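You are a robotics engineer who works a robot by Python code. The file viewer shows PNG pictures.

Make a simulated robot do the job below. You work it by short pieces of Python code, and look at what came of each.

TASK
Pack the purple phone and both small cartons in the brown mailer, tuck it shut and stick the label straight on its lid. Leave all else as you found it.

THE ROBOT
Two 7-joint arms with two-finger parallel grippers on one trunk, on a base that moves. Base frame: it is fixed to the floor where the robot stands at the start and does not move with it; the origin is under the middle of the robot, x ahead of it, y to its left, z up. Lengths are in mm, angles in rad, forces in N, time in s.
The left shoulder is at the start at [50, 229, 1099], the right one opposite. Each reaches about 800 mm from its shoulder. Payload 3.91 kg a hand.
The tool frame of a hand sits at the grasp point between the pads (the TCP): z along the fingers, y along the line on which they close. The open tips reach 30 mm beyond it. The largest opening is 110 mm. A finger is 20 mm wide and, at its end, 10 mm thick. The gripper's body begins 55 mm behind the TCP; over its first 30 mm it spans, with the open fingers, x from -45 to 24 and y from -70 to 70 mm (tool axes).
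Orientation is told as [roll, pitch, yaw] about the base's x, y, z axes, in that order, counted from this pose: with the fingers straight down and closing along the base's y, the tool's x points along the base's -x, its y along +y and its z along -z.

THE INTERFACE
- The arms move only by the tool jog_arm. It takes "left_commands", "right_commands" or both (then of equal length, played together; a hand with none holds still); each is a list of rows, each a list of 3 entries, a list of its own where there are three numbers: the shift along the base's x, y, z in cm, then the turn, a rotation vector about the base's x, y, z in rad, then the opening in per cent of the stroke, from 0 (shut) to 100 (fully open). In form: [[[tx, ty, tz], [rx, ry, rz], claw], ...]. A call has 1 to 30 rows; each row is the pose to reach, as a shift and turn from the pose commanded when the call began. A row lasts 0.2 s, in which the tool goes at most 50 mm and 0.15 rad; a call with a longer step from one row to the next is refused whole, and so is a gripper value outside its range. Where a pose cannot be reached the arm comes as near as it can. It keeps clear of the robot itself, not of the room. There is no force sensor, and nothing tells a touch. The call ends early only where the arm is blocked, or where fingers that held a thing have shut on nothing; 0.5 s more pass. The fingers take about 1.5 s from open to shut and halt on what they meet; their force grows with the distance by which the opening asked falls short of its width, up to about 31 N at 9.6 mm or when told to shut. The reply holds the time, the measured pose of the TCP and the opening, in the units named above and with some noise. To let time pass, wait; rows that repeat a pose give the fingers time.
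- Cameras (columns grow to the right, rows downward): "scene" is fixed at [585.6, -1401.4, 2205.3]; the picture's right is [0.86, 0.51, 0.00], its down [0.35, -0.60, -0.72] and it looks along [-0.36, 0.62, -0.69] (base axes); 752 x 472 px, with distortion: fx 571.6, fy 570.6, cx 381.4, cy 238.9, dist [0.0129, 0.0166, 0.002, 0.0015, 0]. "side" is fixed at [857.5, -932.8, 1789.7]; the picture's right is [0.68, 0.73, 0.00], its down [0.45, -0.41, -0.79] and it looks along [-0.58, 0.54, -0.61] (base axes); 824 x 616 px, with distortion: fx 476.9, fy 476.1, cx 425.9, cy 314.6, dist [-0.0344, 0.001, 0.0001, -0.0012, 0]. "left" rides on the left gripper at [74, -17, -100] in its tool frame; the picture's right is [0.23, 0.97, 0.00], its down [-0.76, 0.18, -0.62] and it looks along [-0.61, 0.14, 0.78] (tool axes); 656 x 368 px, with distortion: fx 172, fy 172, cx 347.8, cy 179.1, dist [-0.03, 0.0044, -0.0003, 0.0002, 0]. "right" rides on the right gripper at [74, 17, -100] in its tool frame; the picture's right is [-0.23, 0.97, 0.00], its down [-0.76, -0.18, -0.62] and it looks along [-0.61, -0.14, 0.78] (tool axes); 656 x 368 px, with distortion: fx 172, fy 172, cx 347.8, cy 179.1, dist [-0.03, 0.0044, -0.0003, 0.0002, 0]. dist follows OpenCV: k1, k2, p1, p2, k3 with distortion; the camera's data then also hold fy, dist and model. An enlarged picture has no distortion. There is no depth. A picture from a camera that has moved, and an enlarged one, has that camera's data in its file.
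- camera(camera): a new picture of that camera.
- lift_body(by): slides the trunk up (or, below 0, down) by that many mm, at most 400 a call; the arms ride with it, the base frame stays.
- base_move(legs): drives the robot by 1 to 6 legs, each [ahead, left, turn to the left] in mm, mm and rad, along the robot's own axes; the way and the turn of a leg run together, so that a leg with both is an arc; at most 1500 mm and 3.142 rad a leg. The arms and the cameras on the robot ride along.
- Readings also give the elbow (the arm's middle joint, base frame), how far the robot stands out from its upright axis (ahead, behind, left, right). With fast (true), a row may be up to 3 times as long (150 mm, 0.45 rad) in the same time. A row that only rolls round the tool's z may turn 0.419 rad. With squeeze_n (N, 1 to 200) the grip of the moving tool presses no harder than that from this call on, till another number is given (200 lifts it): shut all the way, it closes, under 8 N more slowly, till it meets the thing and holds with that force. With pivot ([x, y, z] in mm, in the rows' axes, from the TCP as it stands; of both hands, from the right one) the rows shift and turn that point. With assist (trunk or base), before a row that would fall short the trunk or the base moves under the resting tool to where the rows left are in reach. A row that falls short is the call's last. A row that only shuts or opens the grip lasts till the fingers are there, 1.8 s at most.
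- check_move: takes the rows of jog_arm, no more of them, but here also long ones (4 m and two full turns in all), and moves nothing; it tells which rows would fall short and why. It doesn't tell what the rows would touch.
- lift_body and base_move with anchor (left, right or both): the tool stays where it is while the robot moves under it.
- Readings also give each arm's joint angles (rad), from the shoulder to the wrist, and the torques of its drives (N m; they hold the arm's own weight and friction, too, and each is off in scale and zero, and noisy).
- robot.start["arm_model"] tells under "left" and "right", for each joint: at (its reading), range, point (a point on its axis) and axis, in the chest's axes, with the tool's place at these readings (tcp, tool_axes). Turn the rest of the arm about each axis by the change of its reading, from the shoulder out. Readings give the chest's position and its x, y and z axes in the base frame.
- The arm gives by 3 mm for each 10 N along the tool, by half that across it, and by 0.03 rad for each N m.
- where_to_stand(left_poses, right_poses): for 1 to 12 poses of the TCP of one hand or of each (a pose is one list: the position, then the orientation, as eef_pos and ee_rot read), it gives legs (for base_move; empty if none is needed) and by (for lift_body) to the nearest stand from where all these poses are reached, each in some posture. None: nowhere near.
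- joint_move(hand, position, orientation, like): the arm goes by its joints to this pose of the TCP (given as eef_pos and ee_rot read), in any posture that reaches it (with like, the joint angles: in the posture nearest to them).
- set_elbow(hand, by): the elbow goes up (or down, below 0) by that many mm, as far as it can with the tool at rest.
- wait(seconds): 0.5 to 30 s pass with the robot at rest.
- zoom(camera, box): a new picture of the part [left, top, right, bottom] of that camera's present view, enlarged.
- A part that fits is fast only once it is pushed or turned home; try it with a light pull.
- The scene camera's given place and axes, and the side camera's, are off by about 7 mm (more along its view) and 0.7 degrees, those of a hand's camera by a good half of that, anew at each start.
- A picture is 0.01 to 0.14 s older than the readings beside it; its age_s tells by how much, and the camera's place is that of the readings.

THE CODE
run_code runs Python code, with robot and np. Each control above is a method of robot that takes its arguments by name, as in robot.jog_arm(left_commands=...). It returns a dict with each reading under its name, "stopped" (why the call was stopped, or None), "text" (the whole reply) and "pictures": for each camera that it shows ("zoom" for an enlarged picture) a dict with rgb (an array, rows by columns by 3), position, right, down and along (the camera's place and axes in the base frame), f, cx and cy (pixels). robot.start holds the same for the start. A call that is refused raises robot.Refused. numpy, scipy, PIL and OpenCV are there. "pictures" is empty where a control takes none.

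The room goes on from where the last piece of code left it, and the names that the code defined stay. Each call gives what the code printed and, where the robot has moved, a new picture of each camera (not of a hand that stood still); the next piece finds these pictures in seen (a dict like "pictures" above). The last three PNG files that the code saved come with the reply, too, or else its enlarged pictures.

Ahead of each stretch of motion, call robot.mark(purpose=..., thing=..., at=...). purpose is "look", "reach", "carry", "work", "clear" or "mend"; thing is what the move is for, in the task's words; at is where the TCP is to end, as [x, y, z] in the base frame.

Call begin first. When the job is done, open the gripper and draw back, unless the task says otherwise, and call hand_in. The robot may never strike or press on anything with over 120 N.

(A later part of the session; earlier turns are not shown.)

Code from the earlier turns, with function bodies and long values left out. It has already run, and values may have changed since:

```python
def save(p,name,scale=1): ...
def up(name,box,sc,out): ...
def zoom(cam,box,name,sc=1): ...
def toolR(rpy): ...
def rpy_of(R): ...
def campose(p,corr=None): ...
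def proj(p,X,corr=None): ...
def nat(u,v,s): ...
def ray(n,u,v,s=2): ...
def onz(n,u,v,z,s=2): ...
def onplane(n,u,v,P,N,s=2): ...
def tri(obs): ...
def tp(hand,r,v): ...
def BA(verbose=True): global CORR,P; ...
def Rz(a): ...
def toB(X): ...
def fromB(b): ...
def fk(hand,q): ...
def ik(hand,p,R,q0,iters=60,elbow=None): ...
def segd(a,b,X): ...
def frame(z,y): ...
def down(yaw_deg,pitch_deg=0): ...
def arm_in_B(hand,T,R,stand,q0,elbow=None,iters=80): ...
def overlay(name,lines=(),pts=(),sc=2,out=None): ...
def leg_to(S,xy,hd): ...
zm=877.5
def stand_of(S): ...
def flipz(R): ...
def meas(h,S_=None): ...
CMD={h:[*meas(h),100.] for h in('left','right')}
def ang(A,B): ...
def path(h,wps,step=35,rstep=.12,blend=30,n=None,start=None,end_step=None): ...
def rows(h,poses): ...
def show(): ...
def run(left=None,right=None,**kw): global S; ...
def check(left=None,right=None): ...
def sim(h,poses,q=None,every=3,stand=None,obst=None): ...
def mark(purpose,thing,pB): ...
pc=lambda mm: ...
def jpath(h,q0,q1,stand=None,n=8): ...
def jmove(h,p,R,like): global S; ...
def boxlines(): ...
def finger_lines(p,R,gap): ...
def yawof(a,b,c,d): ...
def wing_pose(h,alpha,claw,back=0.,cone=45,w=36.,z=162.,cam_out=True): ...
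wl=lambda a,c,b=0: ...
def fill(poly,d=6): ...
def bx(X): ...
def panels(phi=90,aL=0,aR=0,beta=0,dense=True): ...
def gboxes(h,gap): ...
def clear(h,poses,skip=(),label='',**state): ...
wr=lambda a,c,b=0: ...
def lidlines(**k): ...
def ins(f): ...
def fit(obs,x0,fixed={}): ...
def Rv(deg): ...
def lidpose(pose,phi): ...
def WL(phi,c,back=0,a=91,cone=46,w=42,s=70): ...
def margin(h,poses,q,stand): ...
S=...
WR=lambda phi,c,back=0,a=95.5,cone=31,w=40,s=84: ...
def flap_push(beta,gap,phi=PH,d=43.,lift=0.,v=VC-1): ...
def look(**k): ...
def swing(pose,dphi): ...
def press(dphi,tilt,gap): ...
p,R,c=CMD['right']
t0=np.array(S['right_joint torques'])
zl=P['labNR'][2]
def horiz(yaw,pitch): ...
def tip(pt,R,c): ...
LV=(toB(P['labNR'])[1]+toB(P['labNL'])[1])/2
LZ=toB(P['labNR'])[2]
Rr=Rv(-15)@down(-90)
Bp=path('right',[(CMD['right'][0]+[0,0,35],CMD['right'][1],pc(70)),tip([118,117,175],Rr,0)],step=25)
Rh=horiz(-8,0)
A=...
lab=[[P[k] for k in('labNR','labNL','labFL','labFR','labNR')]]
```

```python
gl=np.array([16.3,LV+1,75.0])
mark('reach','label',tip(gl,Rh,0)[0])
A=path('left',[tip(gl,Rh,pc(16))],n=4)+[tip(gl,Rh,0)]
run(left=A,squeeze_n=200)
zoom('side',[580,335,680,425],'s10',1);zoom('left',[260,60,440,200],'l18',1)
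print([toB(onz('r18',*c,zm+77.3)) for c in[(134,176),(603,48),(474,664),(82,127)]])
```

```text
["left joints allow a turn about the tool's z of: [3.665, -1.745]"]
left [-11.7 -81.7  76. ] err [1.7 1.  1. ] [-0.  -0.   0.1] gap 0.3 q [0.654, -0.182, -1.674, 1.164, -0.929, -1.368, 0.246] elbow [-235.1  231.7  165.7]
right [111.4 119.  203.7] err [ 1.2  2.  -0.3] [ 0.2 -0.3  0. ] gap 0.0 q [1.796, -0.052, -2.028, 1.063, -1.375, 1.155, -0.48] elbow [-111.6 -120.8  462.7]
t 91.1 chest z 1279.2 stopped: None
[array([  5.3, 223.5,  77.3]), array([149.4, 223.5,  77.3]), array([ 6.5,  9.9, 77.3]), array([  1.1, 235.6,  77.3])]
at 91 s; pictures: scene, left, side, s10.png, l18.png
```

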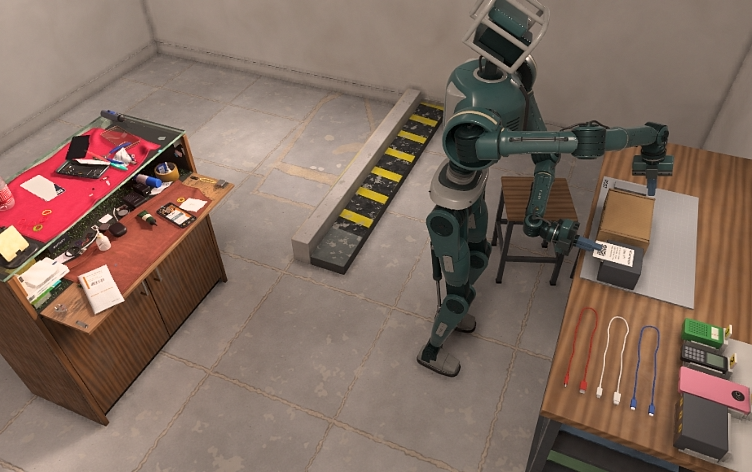

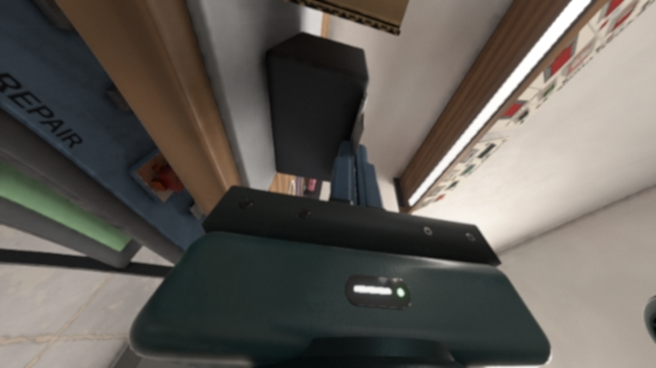

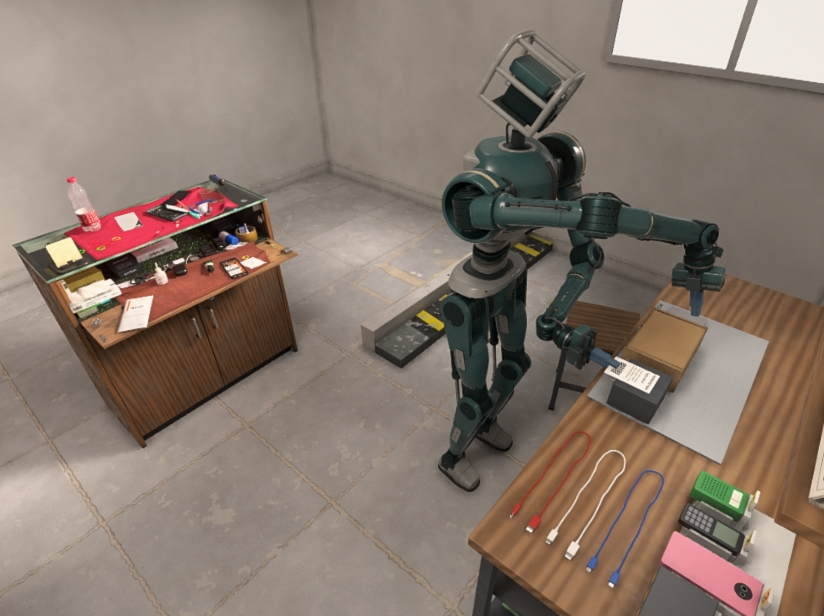

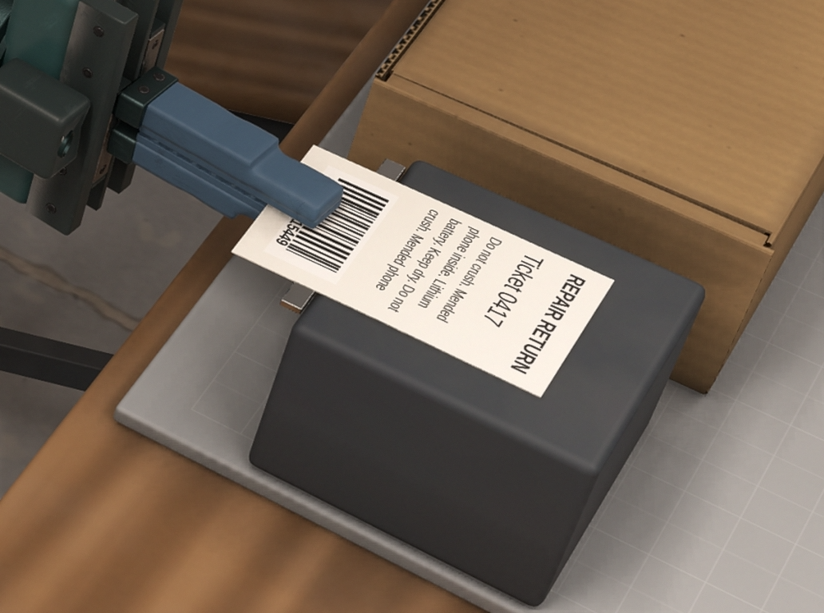

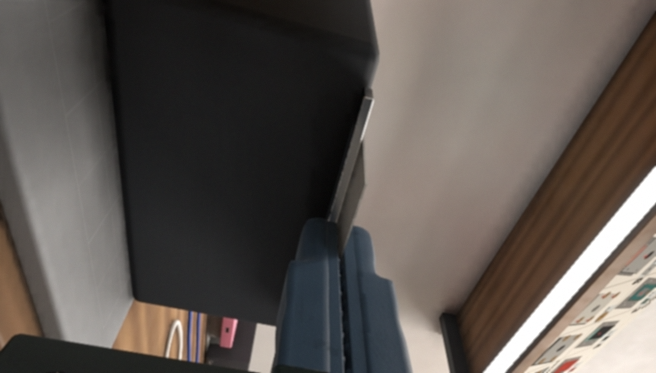

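```python
A=[tip(gl+d,Rh,0) for d in([-2,0,1],[-5,0,3.5],[-8,0,8],[-10,0,14],[-11,0,20])]
mark('carry','label',A[-1][0])
run(left=A)
zoom('side',[580,330,680,420],'s10',2);zoom('left',[260,60,440,200],'l18',1);zoom('scene',[570,215,660,285],'c18',2)
```

```text
["left joints allow a turn about the tool's z of: [3.665, -1.571]"]
left [-23.  -82.3  95.5] err [1.4 0.3 0.5] [-0.  -0.   0.1] gap 0.2 q [0.654, -0.161, -1.663, 1.271, -0.922, -1.414, 0.169] elbow [-231.6  237.6  158.1]
right [111.6 119.  203.6] err [ 1.4  2.  -0.4] [ 0.2 -0.3  0. ] gap 0.0 q [1.796, -0.052, -2.028, 1.063, -1.375, 1.155, -0.48] elbow [-111.6 -120.8  462.7]
t 93.1 chest z 1279.1 stopped: None
at 93 s; pictures: scene, left, side, s10.png, l18.png, c18.png
```

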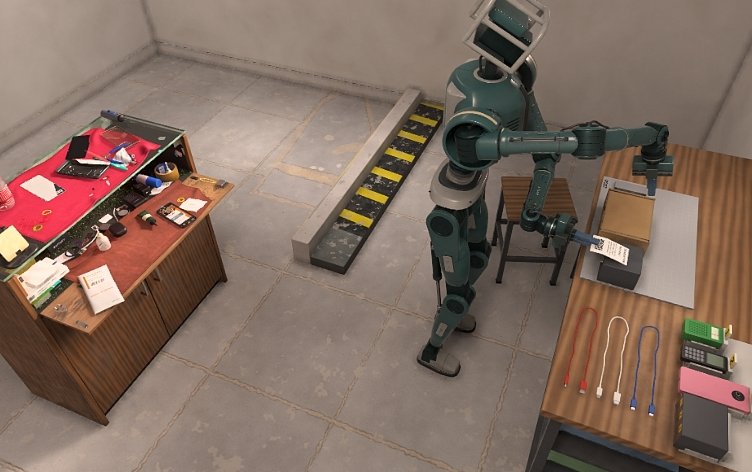

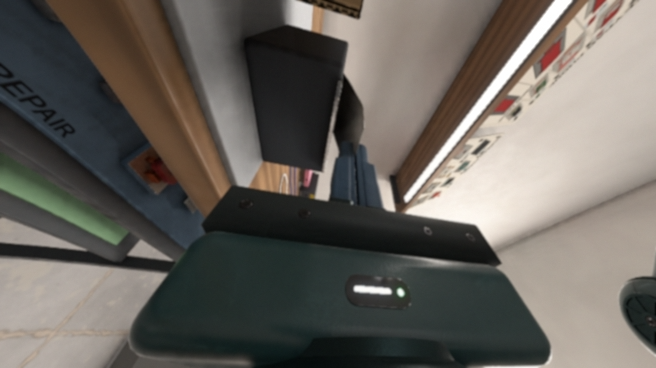

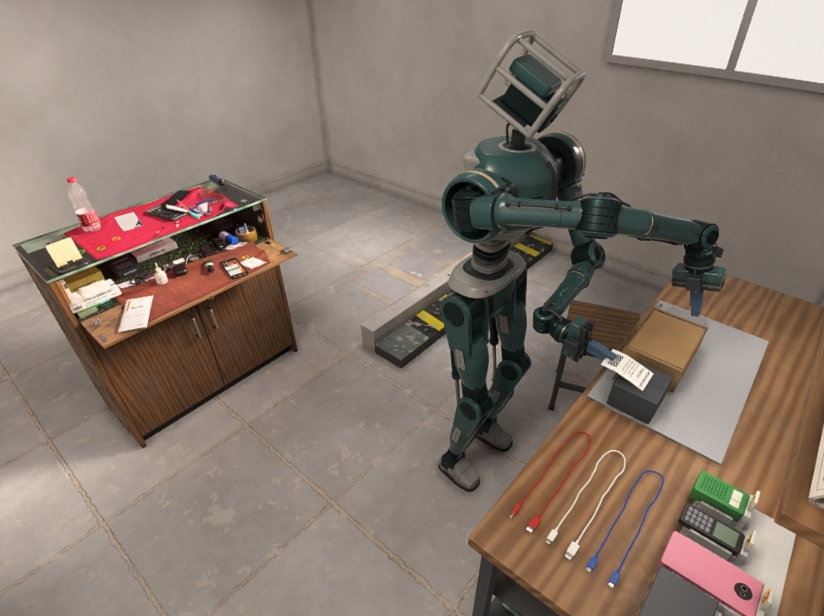

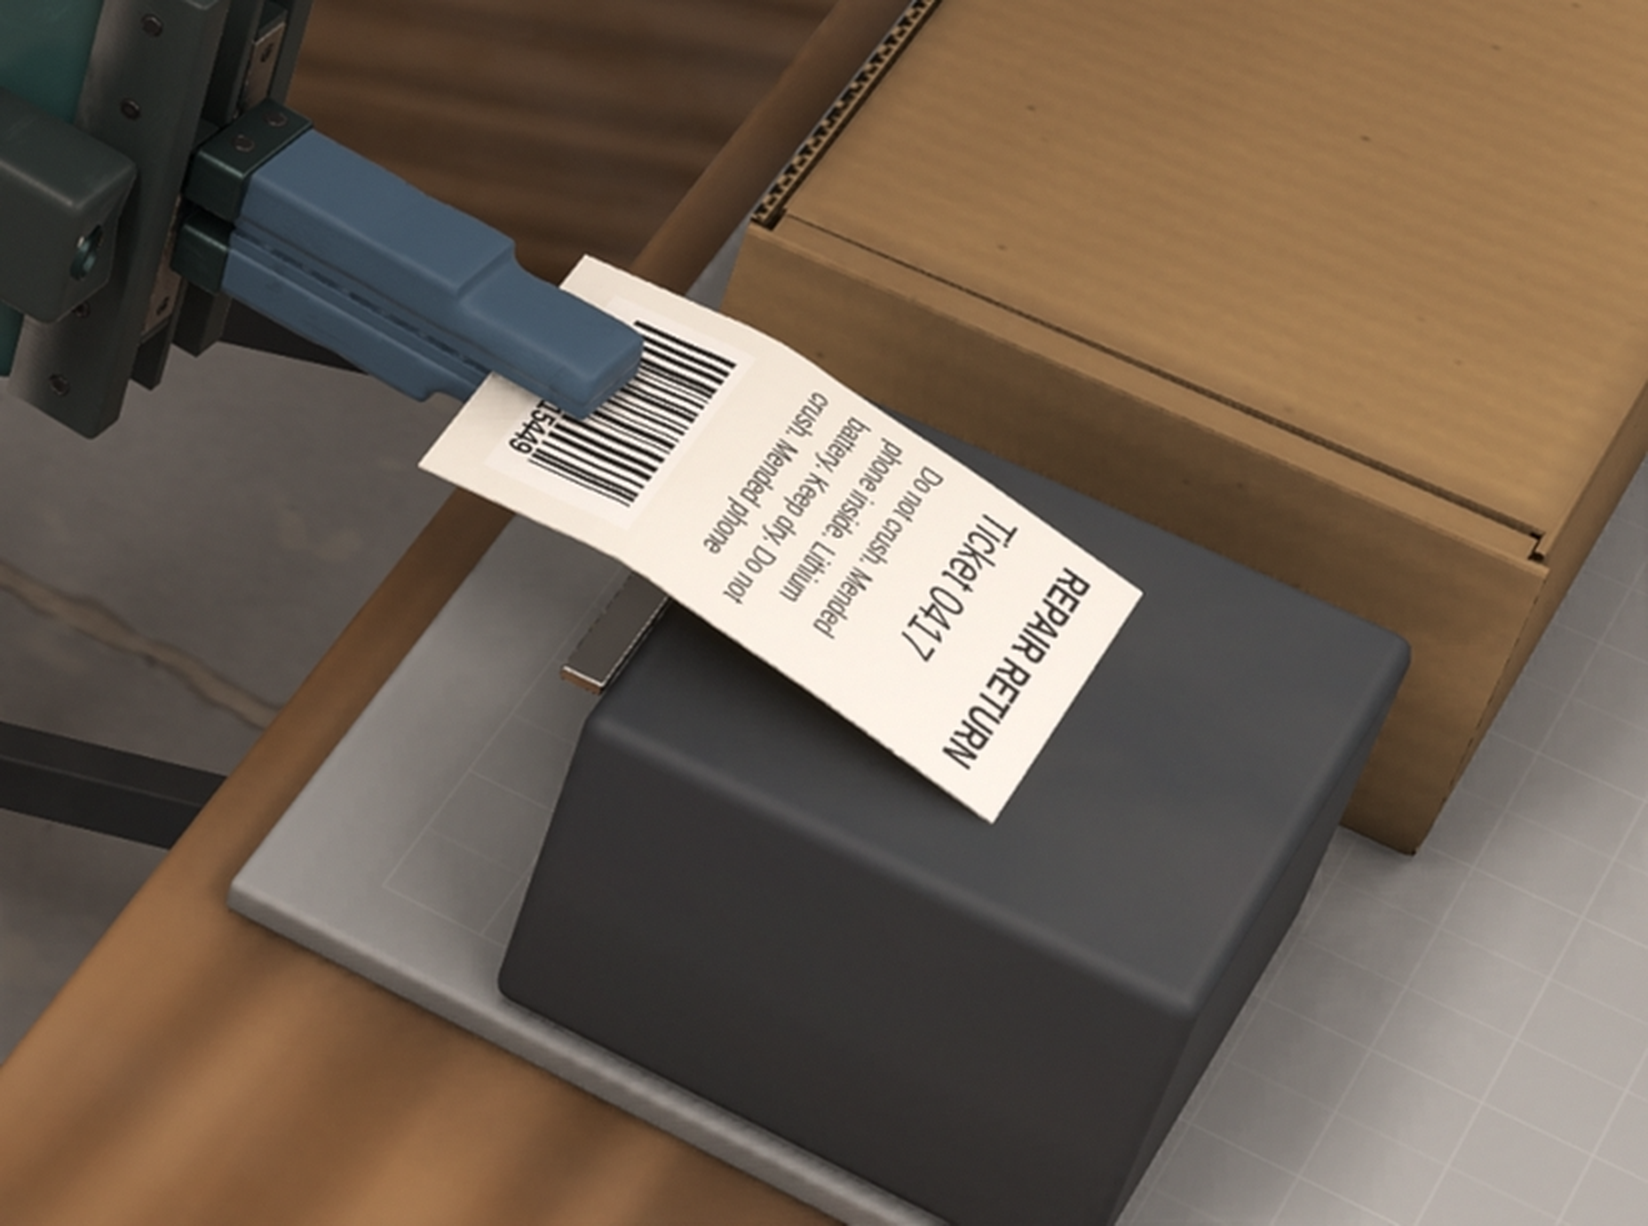

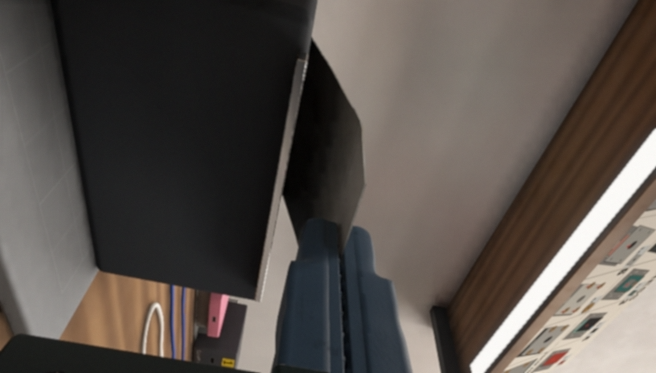

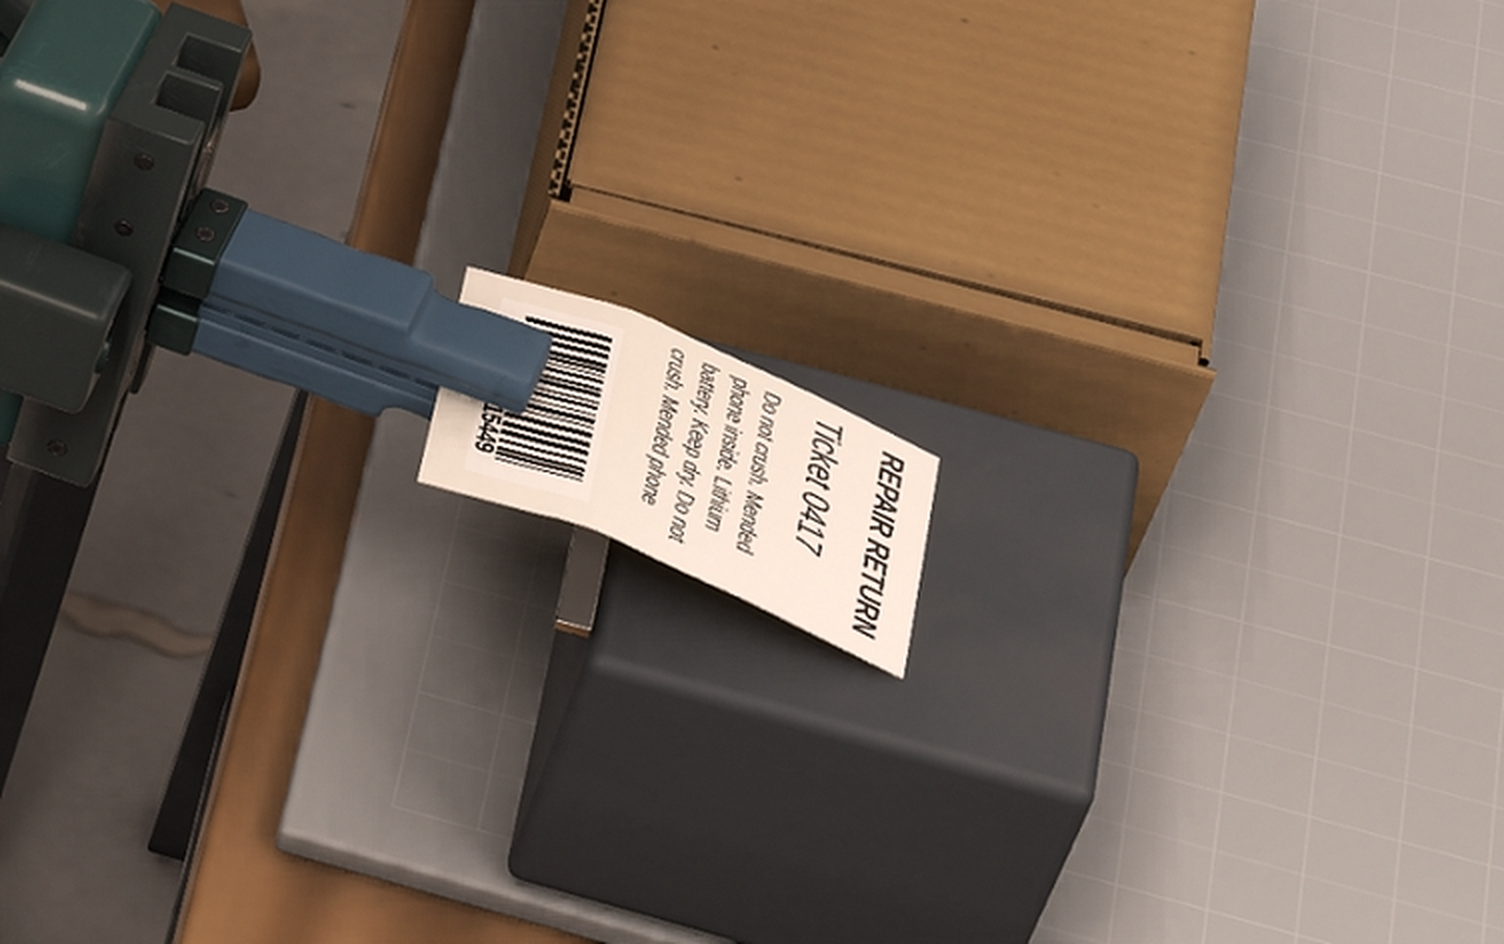

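```python
A=path('left',[tip(gl+[0,0,68],Rh,0)],n=5)
mark('carry','label',A[-1][0])
run(left=A)
zoom('side',[585,315,685,410],'s10',2);zoom('left',[250,20,430,190],'l18',2);zoom('scene',[570,205,660,275],'c18',2)
```

```text
["left joints allow a turn about the tool's z of: [3.665, -1.745]"]
left [-12.1 -82.7 144.2] err [ 1.3 -0.1  1.2] [0.  0.1 0.1] gap 0.2 q [0.709, -0.14, -1.593, 1.4, -0.866, -1.424, 0.04] elbow [-217.2  241.5  171.3]
right [111.6 119.1 203.5] err [ 1.4  2.1 -0.5] [ 0.2 -0.3  0. ] gap 0.0 q [1.796, -0.052, -2.028, 1.063, -1.375, 1.155, -0.48] elbow [-111.6 -120.8  462.7]
t 94.5 chest z 1279.1 stopped: None
at 95 s; pictures: scene, left, side, s10.png, l18.png, c18.png
```

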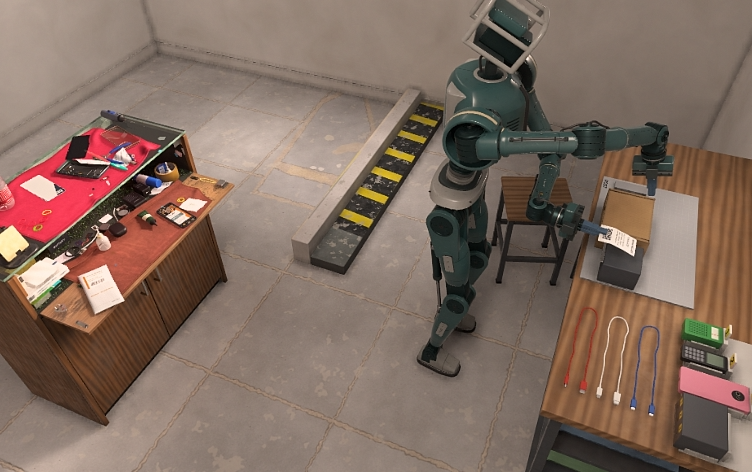

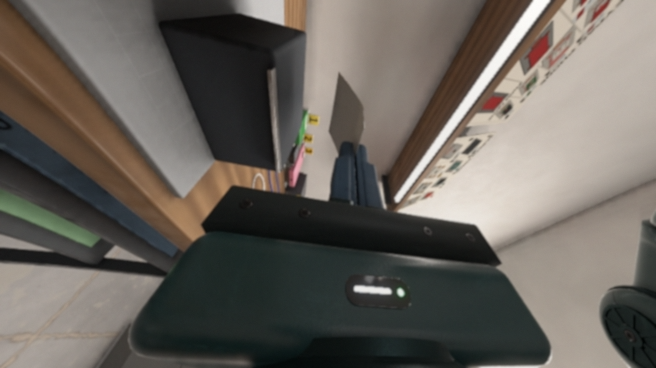

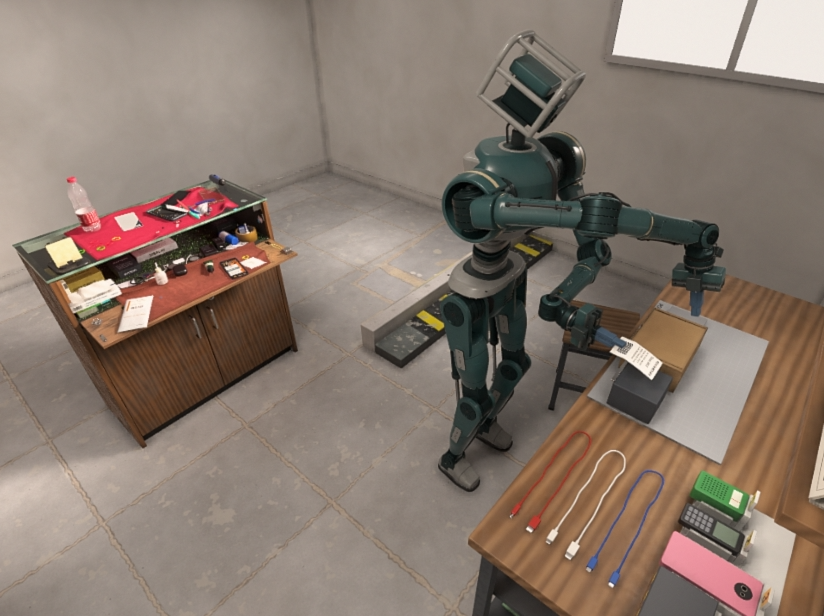

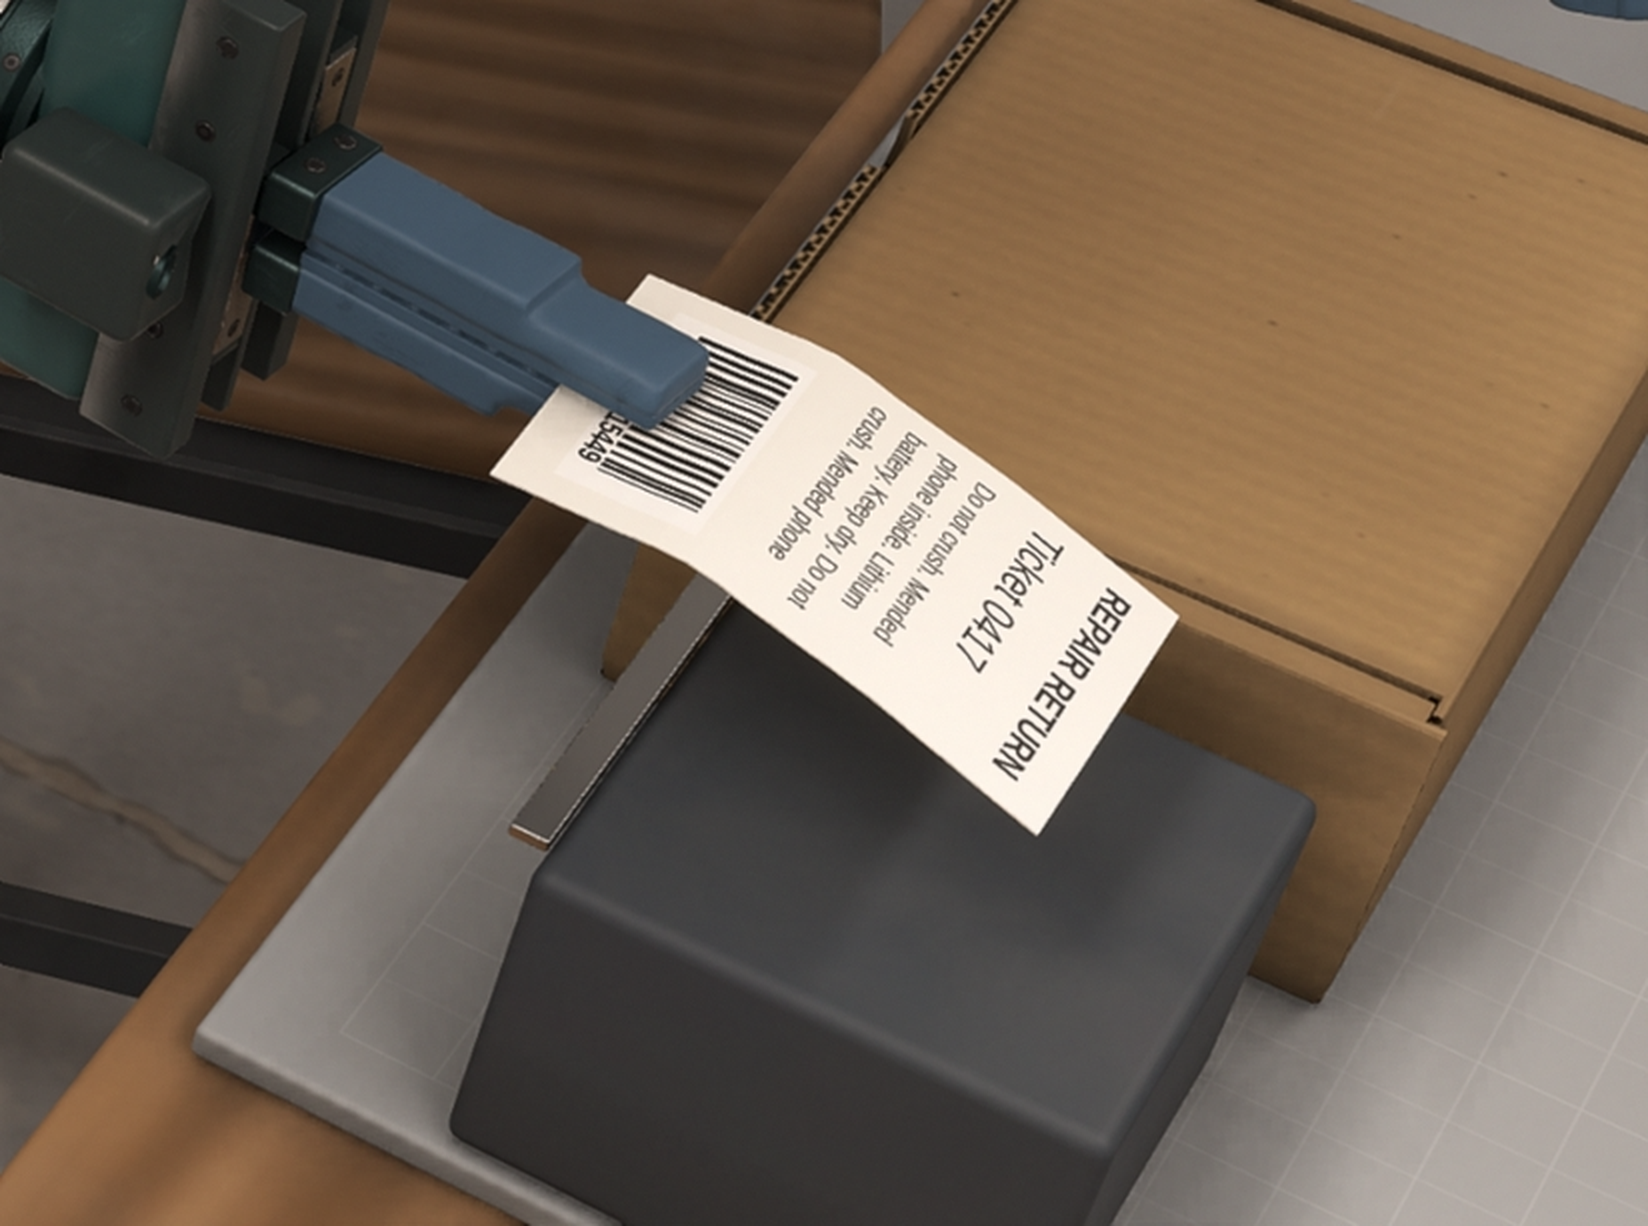

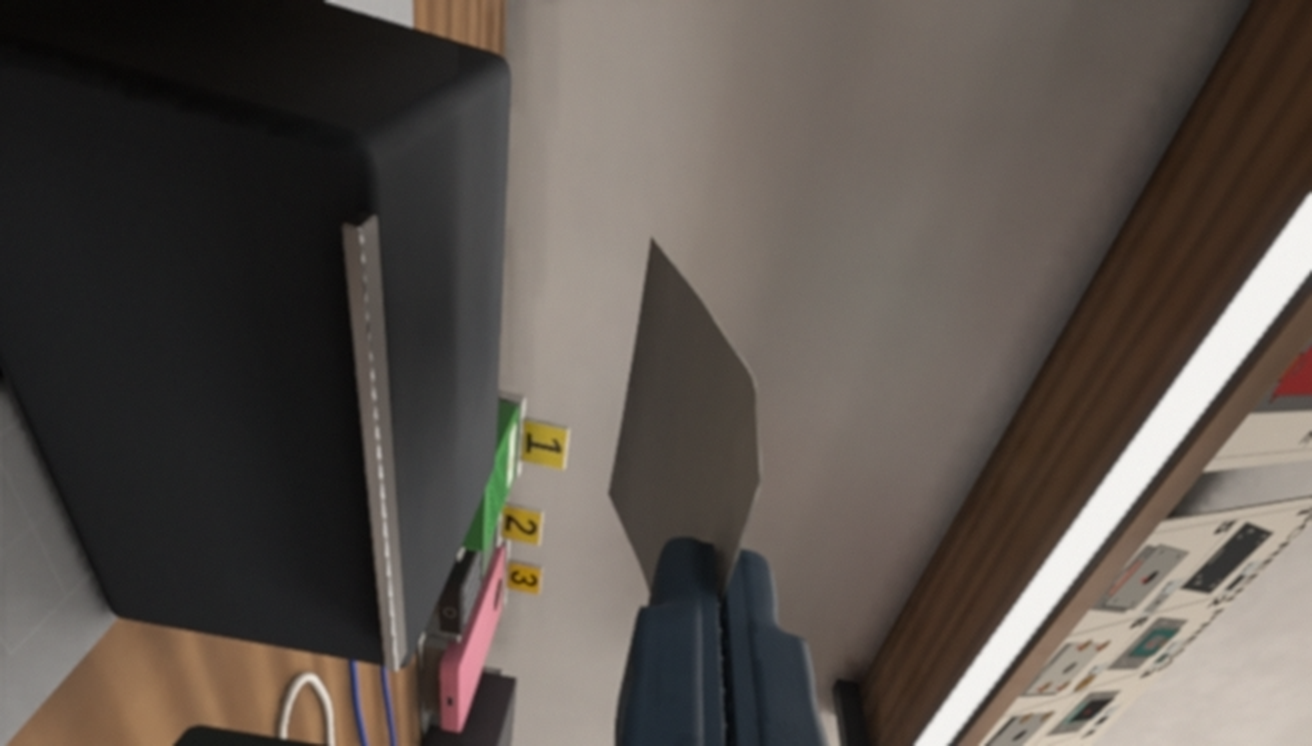

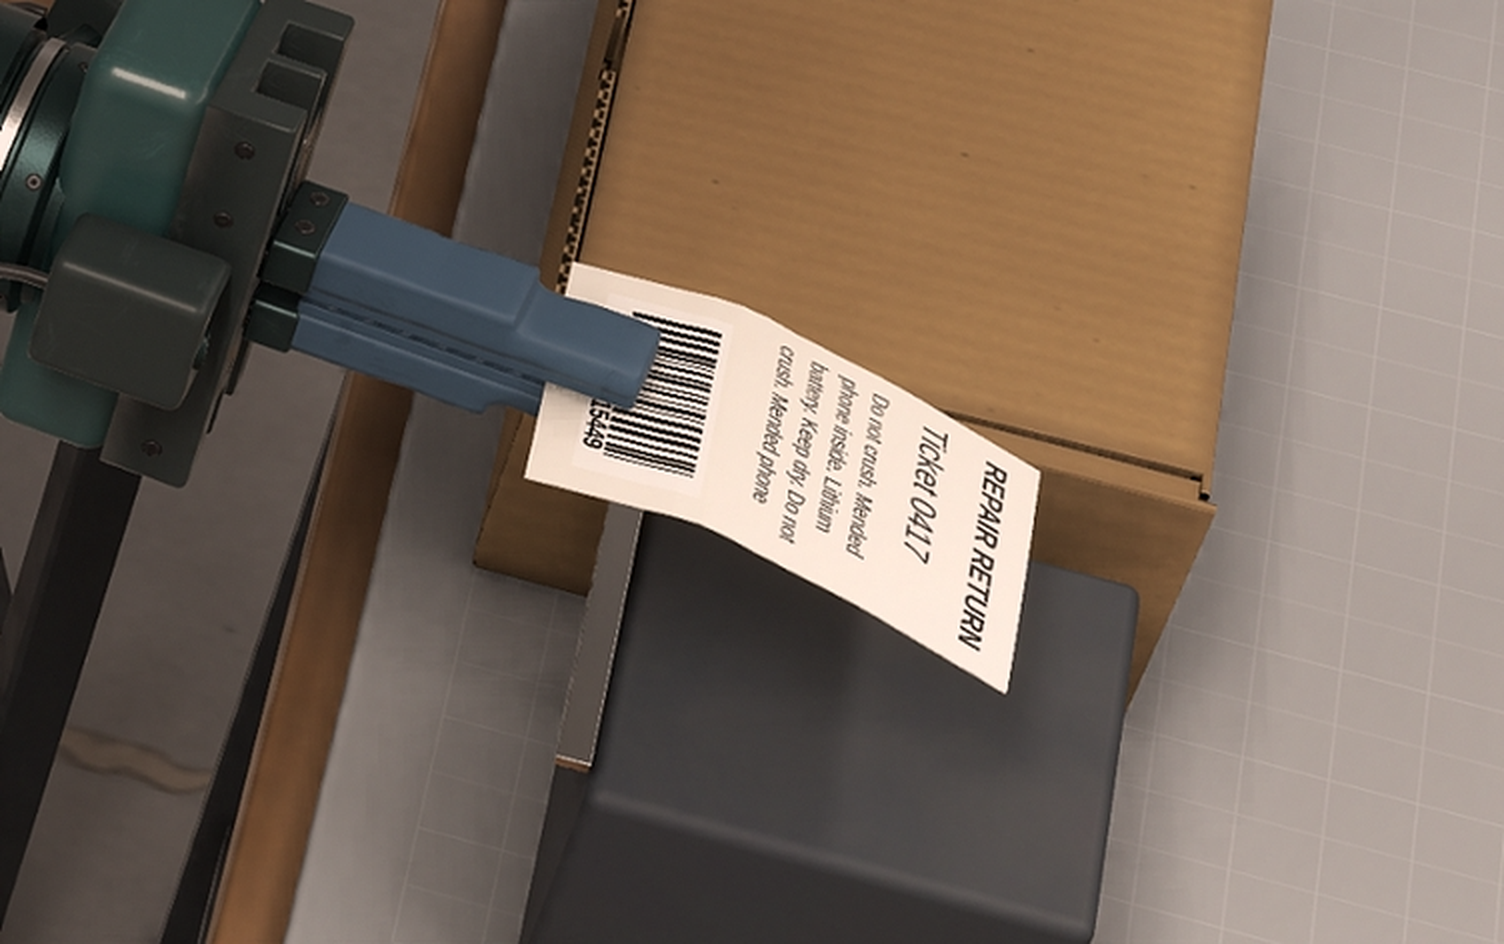

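```python
for o in ([('s10',1180,617,2),('c18',1041,471,2),('l18',652,237,2)],[('s10',1039,835,2),('c18',1006,693,2),('l18',609,494,2)]):
    X,e=tri(o);print(toB(X),e)
print([toB(onz('s10',*c,zm+144.2)) for c in[(490,473),(649,274)]])
tl=np.array([40.5,118.5,109.])
A=path('left',[tip([tl[0],tl[1]-8,128],Rh,0),tip(tl,Rh,0)],step=25)
check(left=A+[tip([38.5,118.5,89.5],horiz(-8,15),0)])
mark('carry','label',A[-1][0])
run(left=A)
zoom('side',[605,285,725,400],'s10',2);zoom('right',[150,0,400,230],'r18',2);zoom('scene',[575,180,675,255],'c18',2)
```

```text
[107.1 -50.  118.2] [0.2, 0.1, 0.3]
[ 107.  -126.   118.2] [0.3, 0.2, 0.2]
[array([  -2.7, -127.6,  144.2]), array([ -2.8, -50.9, 144.2])]
every row is in reach
["left joints allow a turn about the tool's z of: [3.84, -3.142]"]
left [ 11.8 122.1 109. ] err [ 1.  -0.6  0. ] [-0.  -0.   0.1] gap 0.2 q [0.723, 0.49, -1.623, 1.806, -0.916, -1.302, 0.234] elbow [-227.9  433.6  190.1]
right [111.6 119.  203.5] err [ 1.4  2.  -0.5] [ 0.2 -0.3  0. ] gap 0.0 q [1.794, -0.052, -2.028, 1.063, -1.375, 1.154, -0.48] elbow [-109.7 -117.4  460.9]
t 97.1 chest z 1280.5 stopped: None
at 97 s; pictures: scene, left, side, s10.png, r18.png, c18.png
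```

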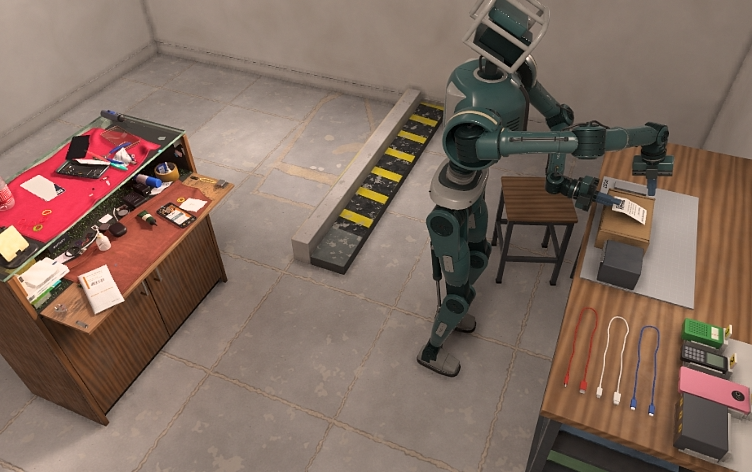

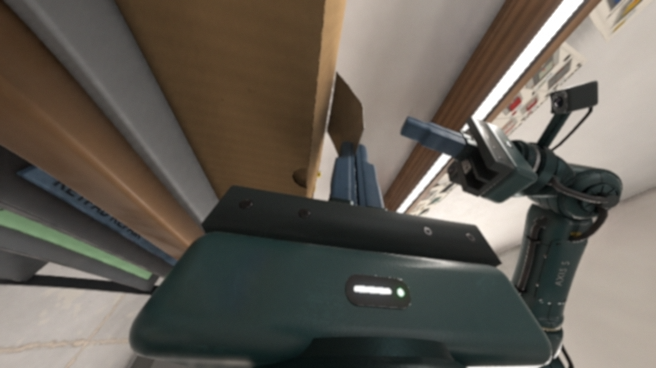

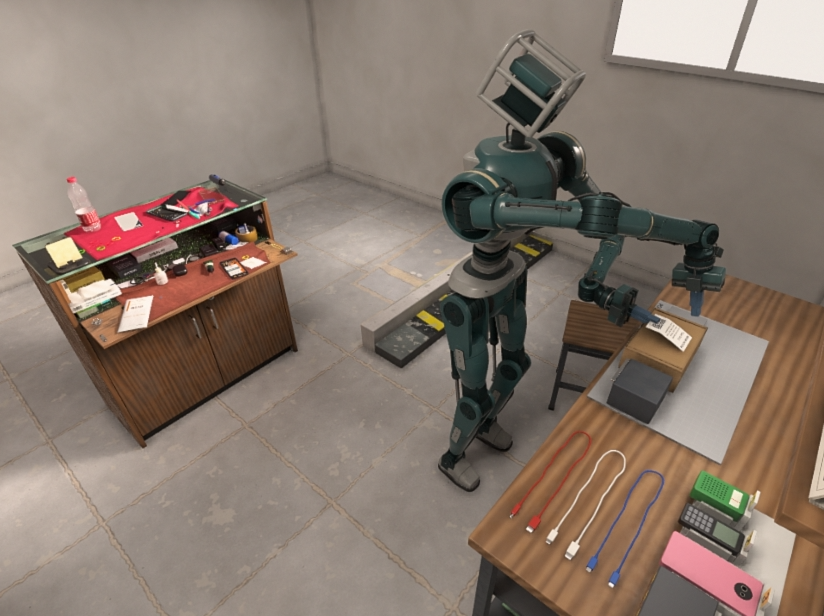

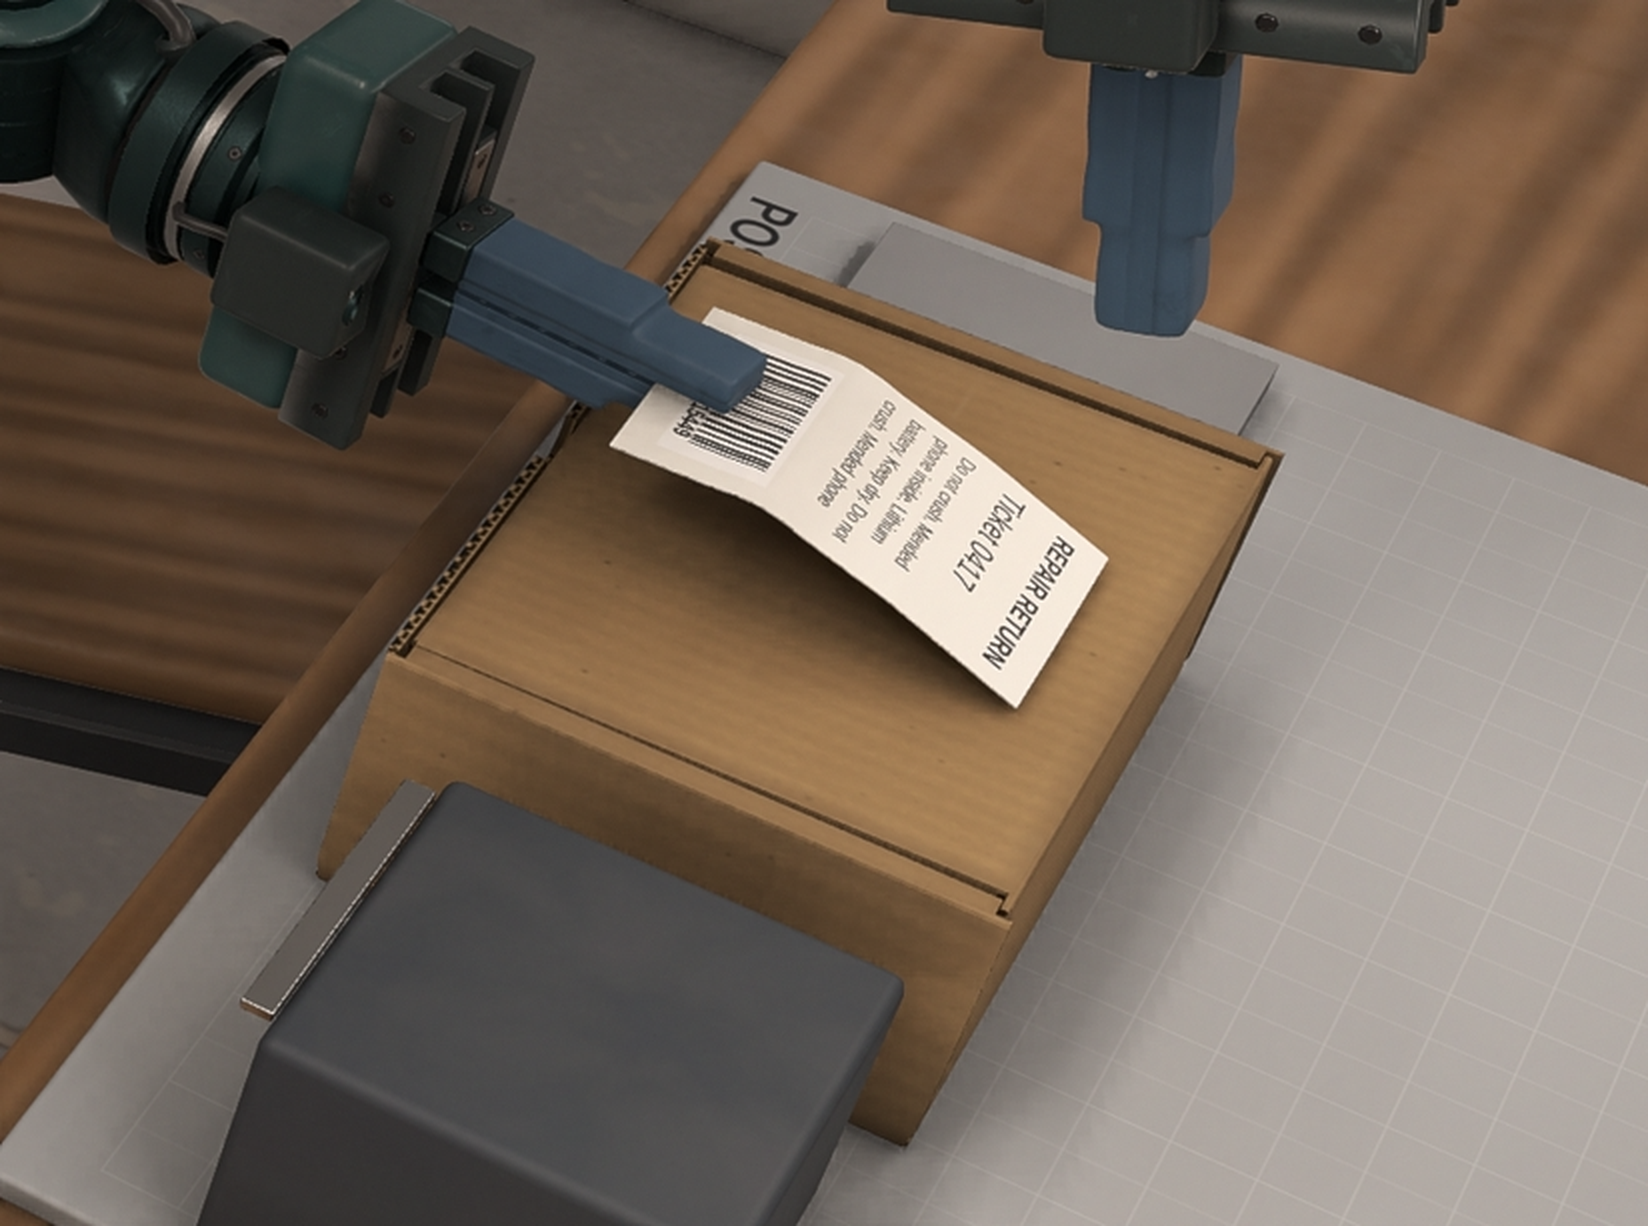

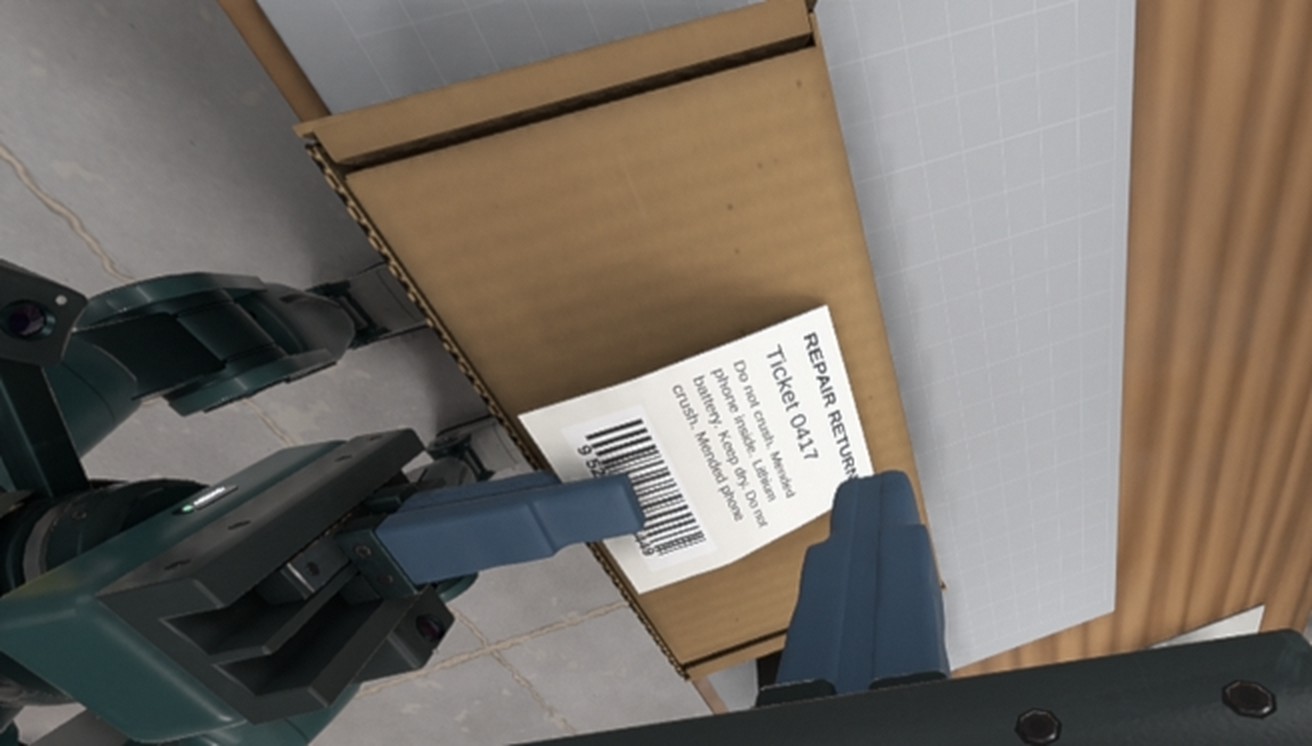

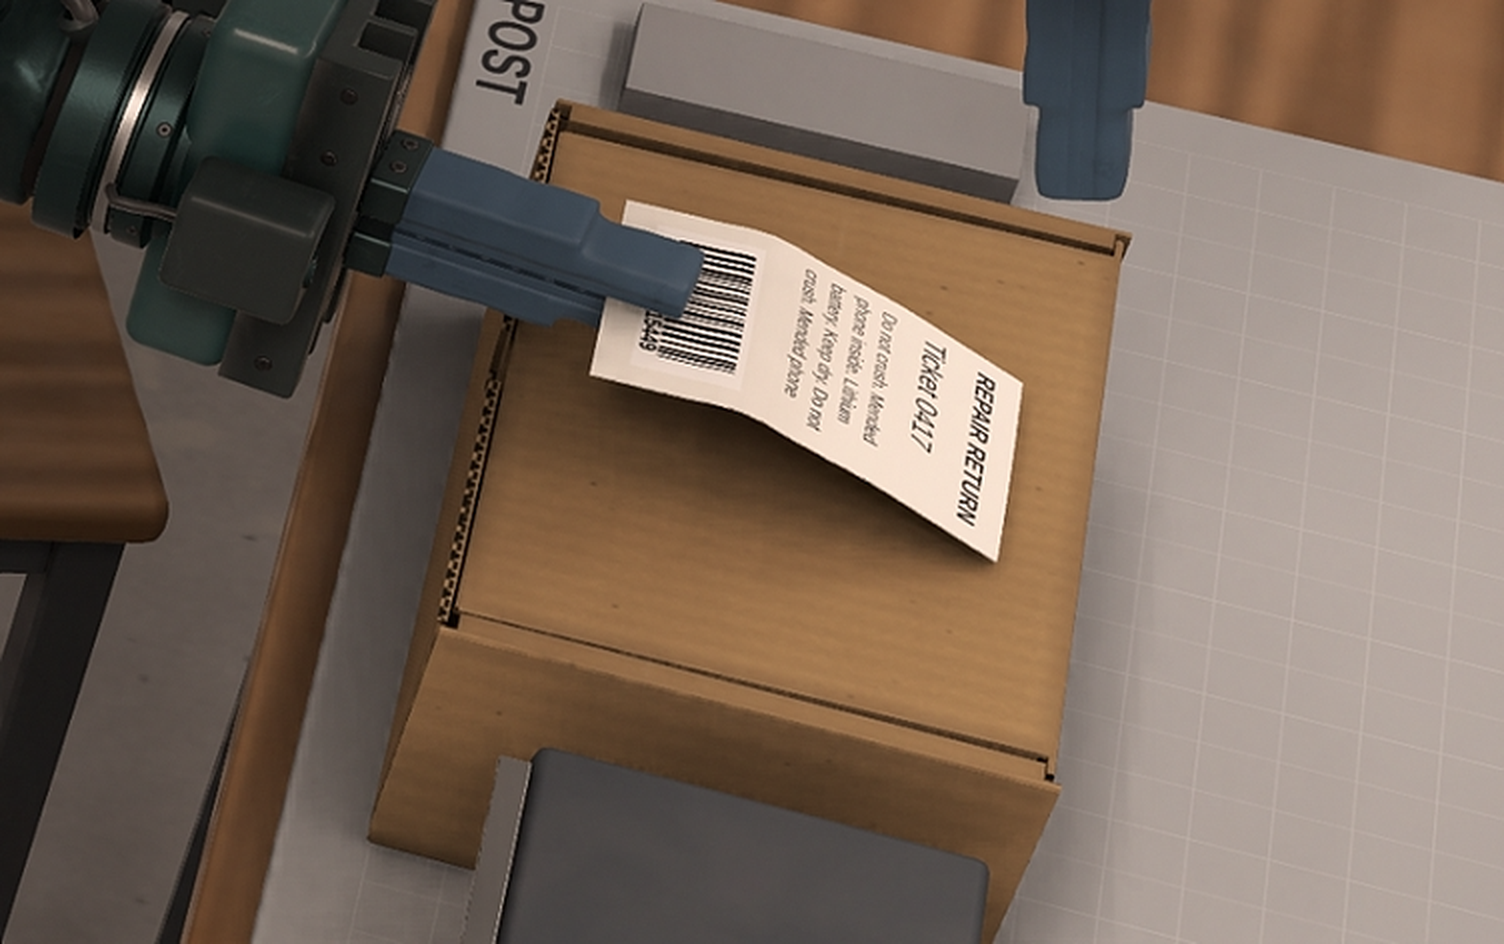

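```python
T=lambda o:toB(tri(o)[0])
NL=T([('s10',715,307,2),('c18',627,200,2),('r18',518,415,2)]);NR=T([('s10',610,444,2),('c18',589,375,2),('r18',639,593,2)]);FL_=T([('s10',1109,558,2),('c18',1023,384,2),('r18',827,305,2)]);FR=toB(onz('s10',1018,708,zm+FL_[2]))
print(NL,NR,FL_,FR)
b1=T([('s10',712,238,2),('c18',557,99,2),('r18',294,127,2)]);b2=T([('s10',387,653,2),('c18',440,625,2),('r18',688,682,2)]);b3=toB(onz('s10',1284,453,zm+b1[2]));b4=toB(onz('s10',1011,923,zm+b2[2]))
print(b1,b2,b3,b4)
yv=lambda a,b:np.degrees(np.arctan2(-(a-b)[0],(a-b)[1])).round(2)
print('label',yv(NL,NR),yv(FL_,FR),'box',yv(b1,b2),yv(b3,b4))
print('lid dots',T([('s10',1217,467,2),('c18',1081,263,2),('r18',799,84,2)]),T([('s10',607,563,2),('c18',594,484,2)]),T([('s10',1059,464,2),('c18',948,267,2),('r18',730,207,2)]))
```

```text
[ 21.3 155.2 108.6] [ 21.1  78.2 108.7] [130.6 154.9  81.1] [130.5  79.2  81.1]
[  1.7 235.5  77.1] [ 2.2 -0.5 79.5] [152.5 237.1  77.1] [152.9   0.6  79.5]
label -0.16 -0.07 box 0.11 0.11
lid dots [141.  216.4  78.8] [31.4 73.4 77.6] [107.9 191.9  81.2]
at 97 s; pictures: none, as the robot has not moved
```

```python
A=[tip([u,119.3,z],horiz(-7.8,pt),0) for u,z,pt in[(43.5,108,0),(43.5,104,2),(42.5,99,6),(41.3,94.5,11),(40.3,91.3,15)]]
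Rr=Rv(-6)@down(-90)
Bp=path('right',[tip([116,116,92],Rr,0)],n=5)
check(left=A,right=Bp+[tip([116,116,77],Rr,0)])
mark('carry','label',A[-1][0])
run(left=A,right=Bp)
zoom('left',[250,20,450,200],'l18',2);zoom('side',[605,285,725,400],'s10',2)
```

```text
every row is in reach
["left joints allow a turn about the tool's z of: [4.014, -3.491]", "right joints allow a turn about the tool's z of: [3.84, -2.269]"]
left [ 12.2 121.   99.6] err [ 0.6 -2.3  0.6] [-0.1  0.2 -0.1] gap 0.2 q [0.745, 0.513, -1.548, 1.911, -0.567, -1.269, 0.077] elbow [-224.6  438.4  197.6]
right [114.9 117.3 121.8] err [ 2.1  1.3 -0. ] [ 0.2  0.2 -0.2] gap 0.0 q [1.571, -0.148, -2.019, 0.754, -1.312, 1.204, -0.686] elbow [-108.1  -88.   392.9]
t 98.6 chest z 1280.5 stopped: None
at 99 s; pictures: scene, right, left, side, l18.png, s10.png
```

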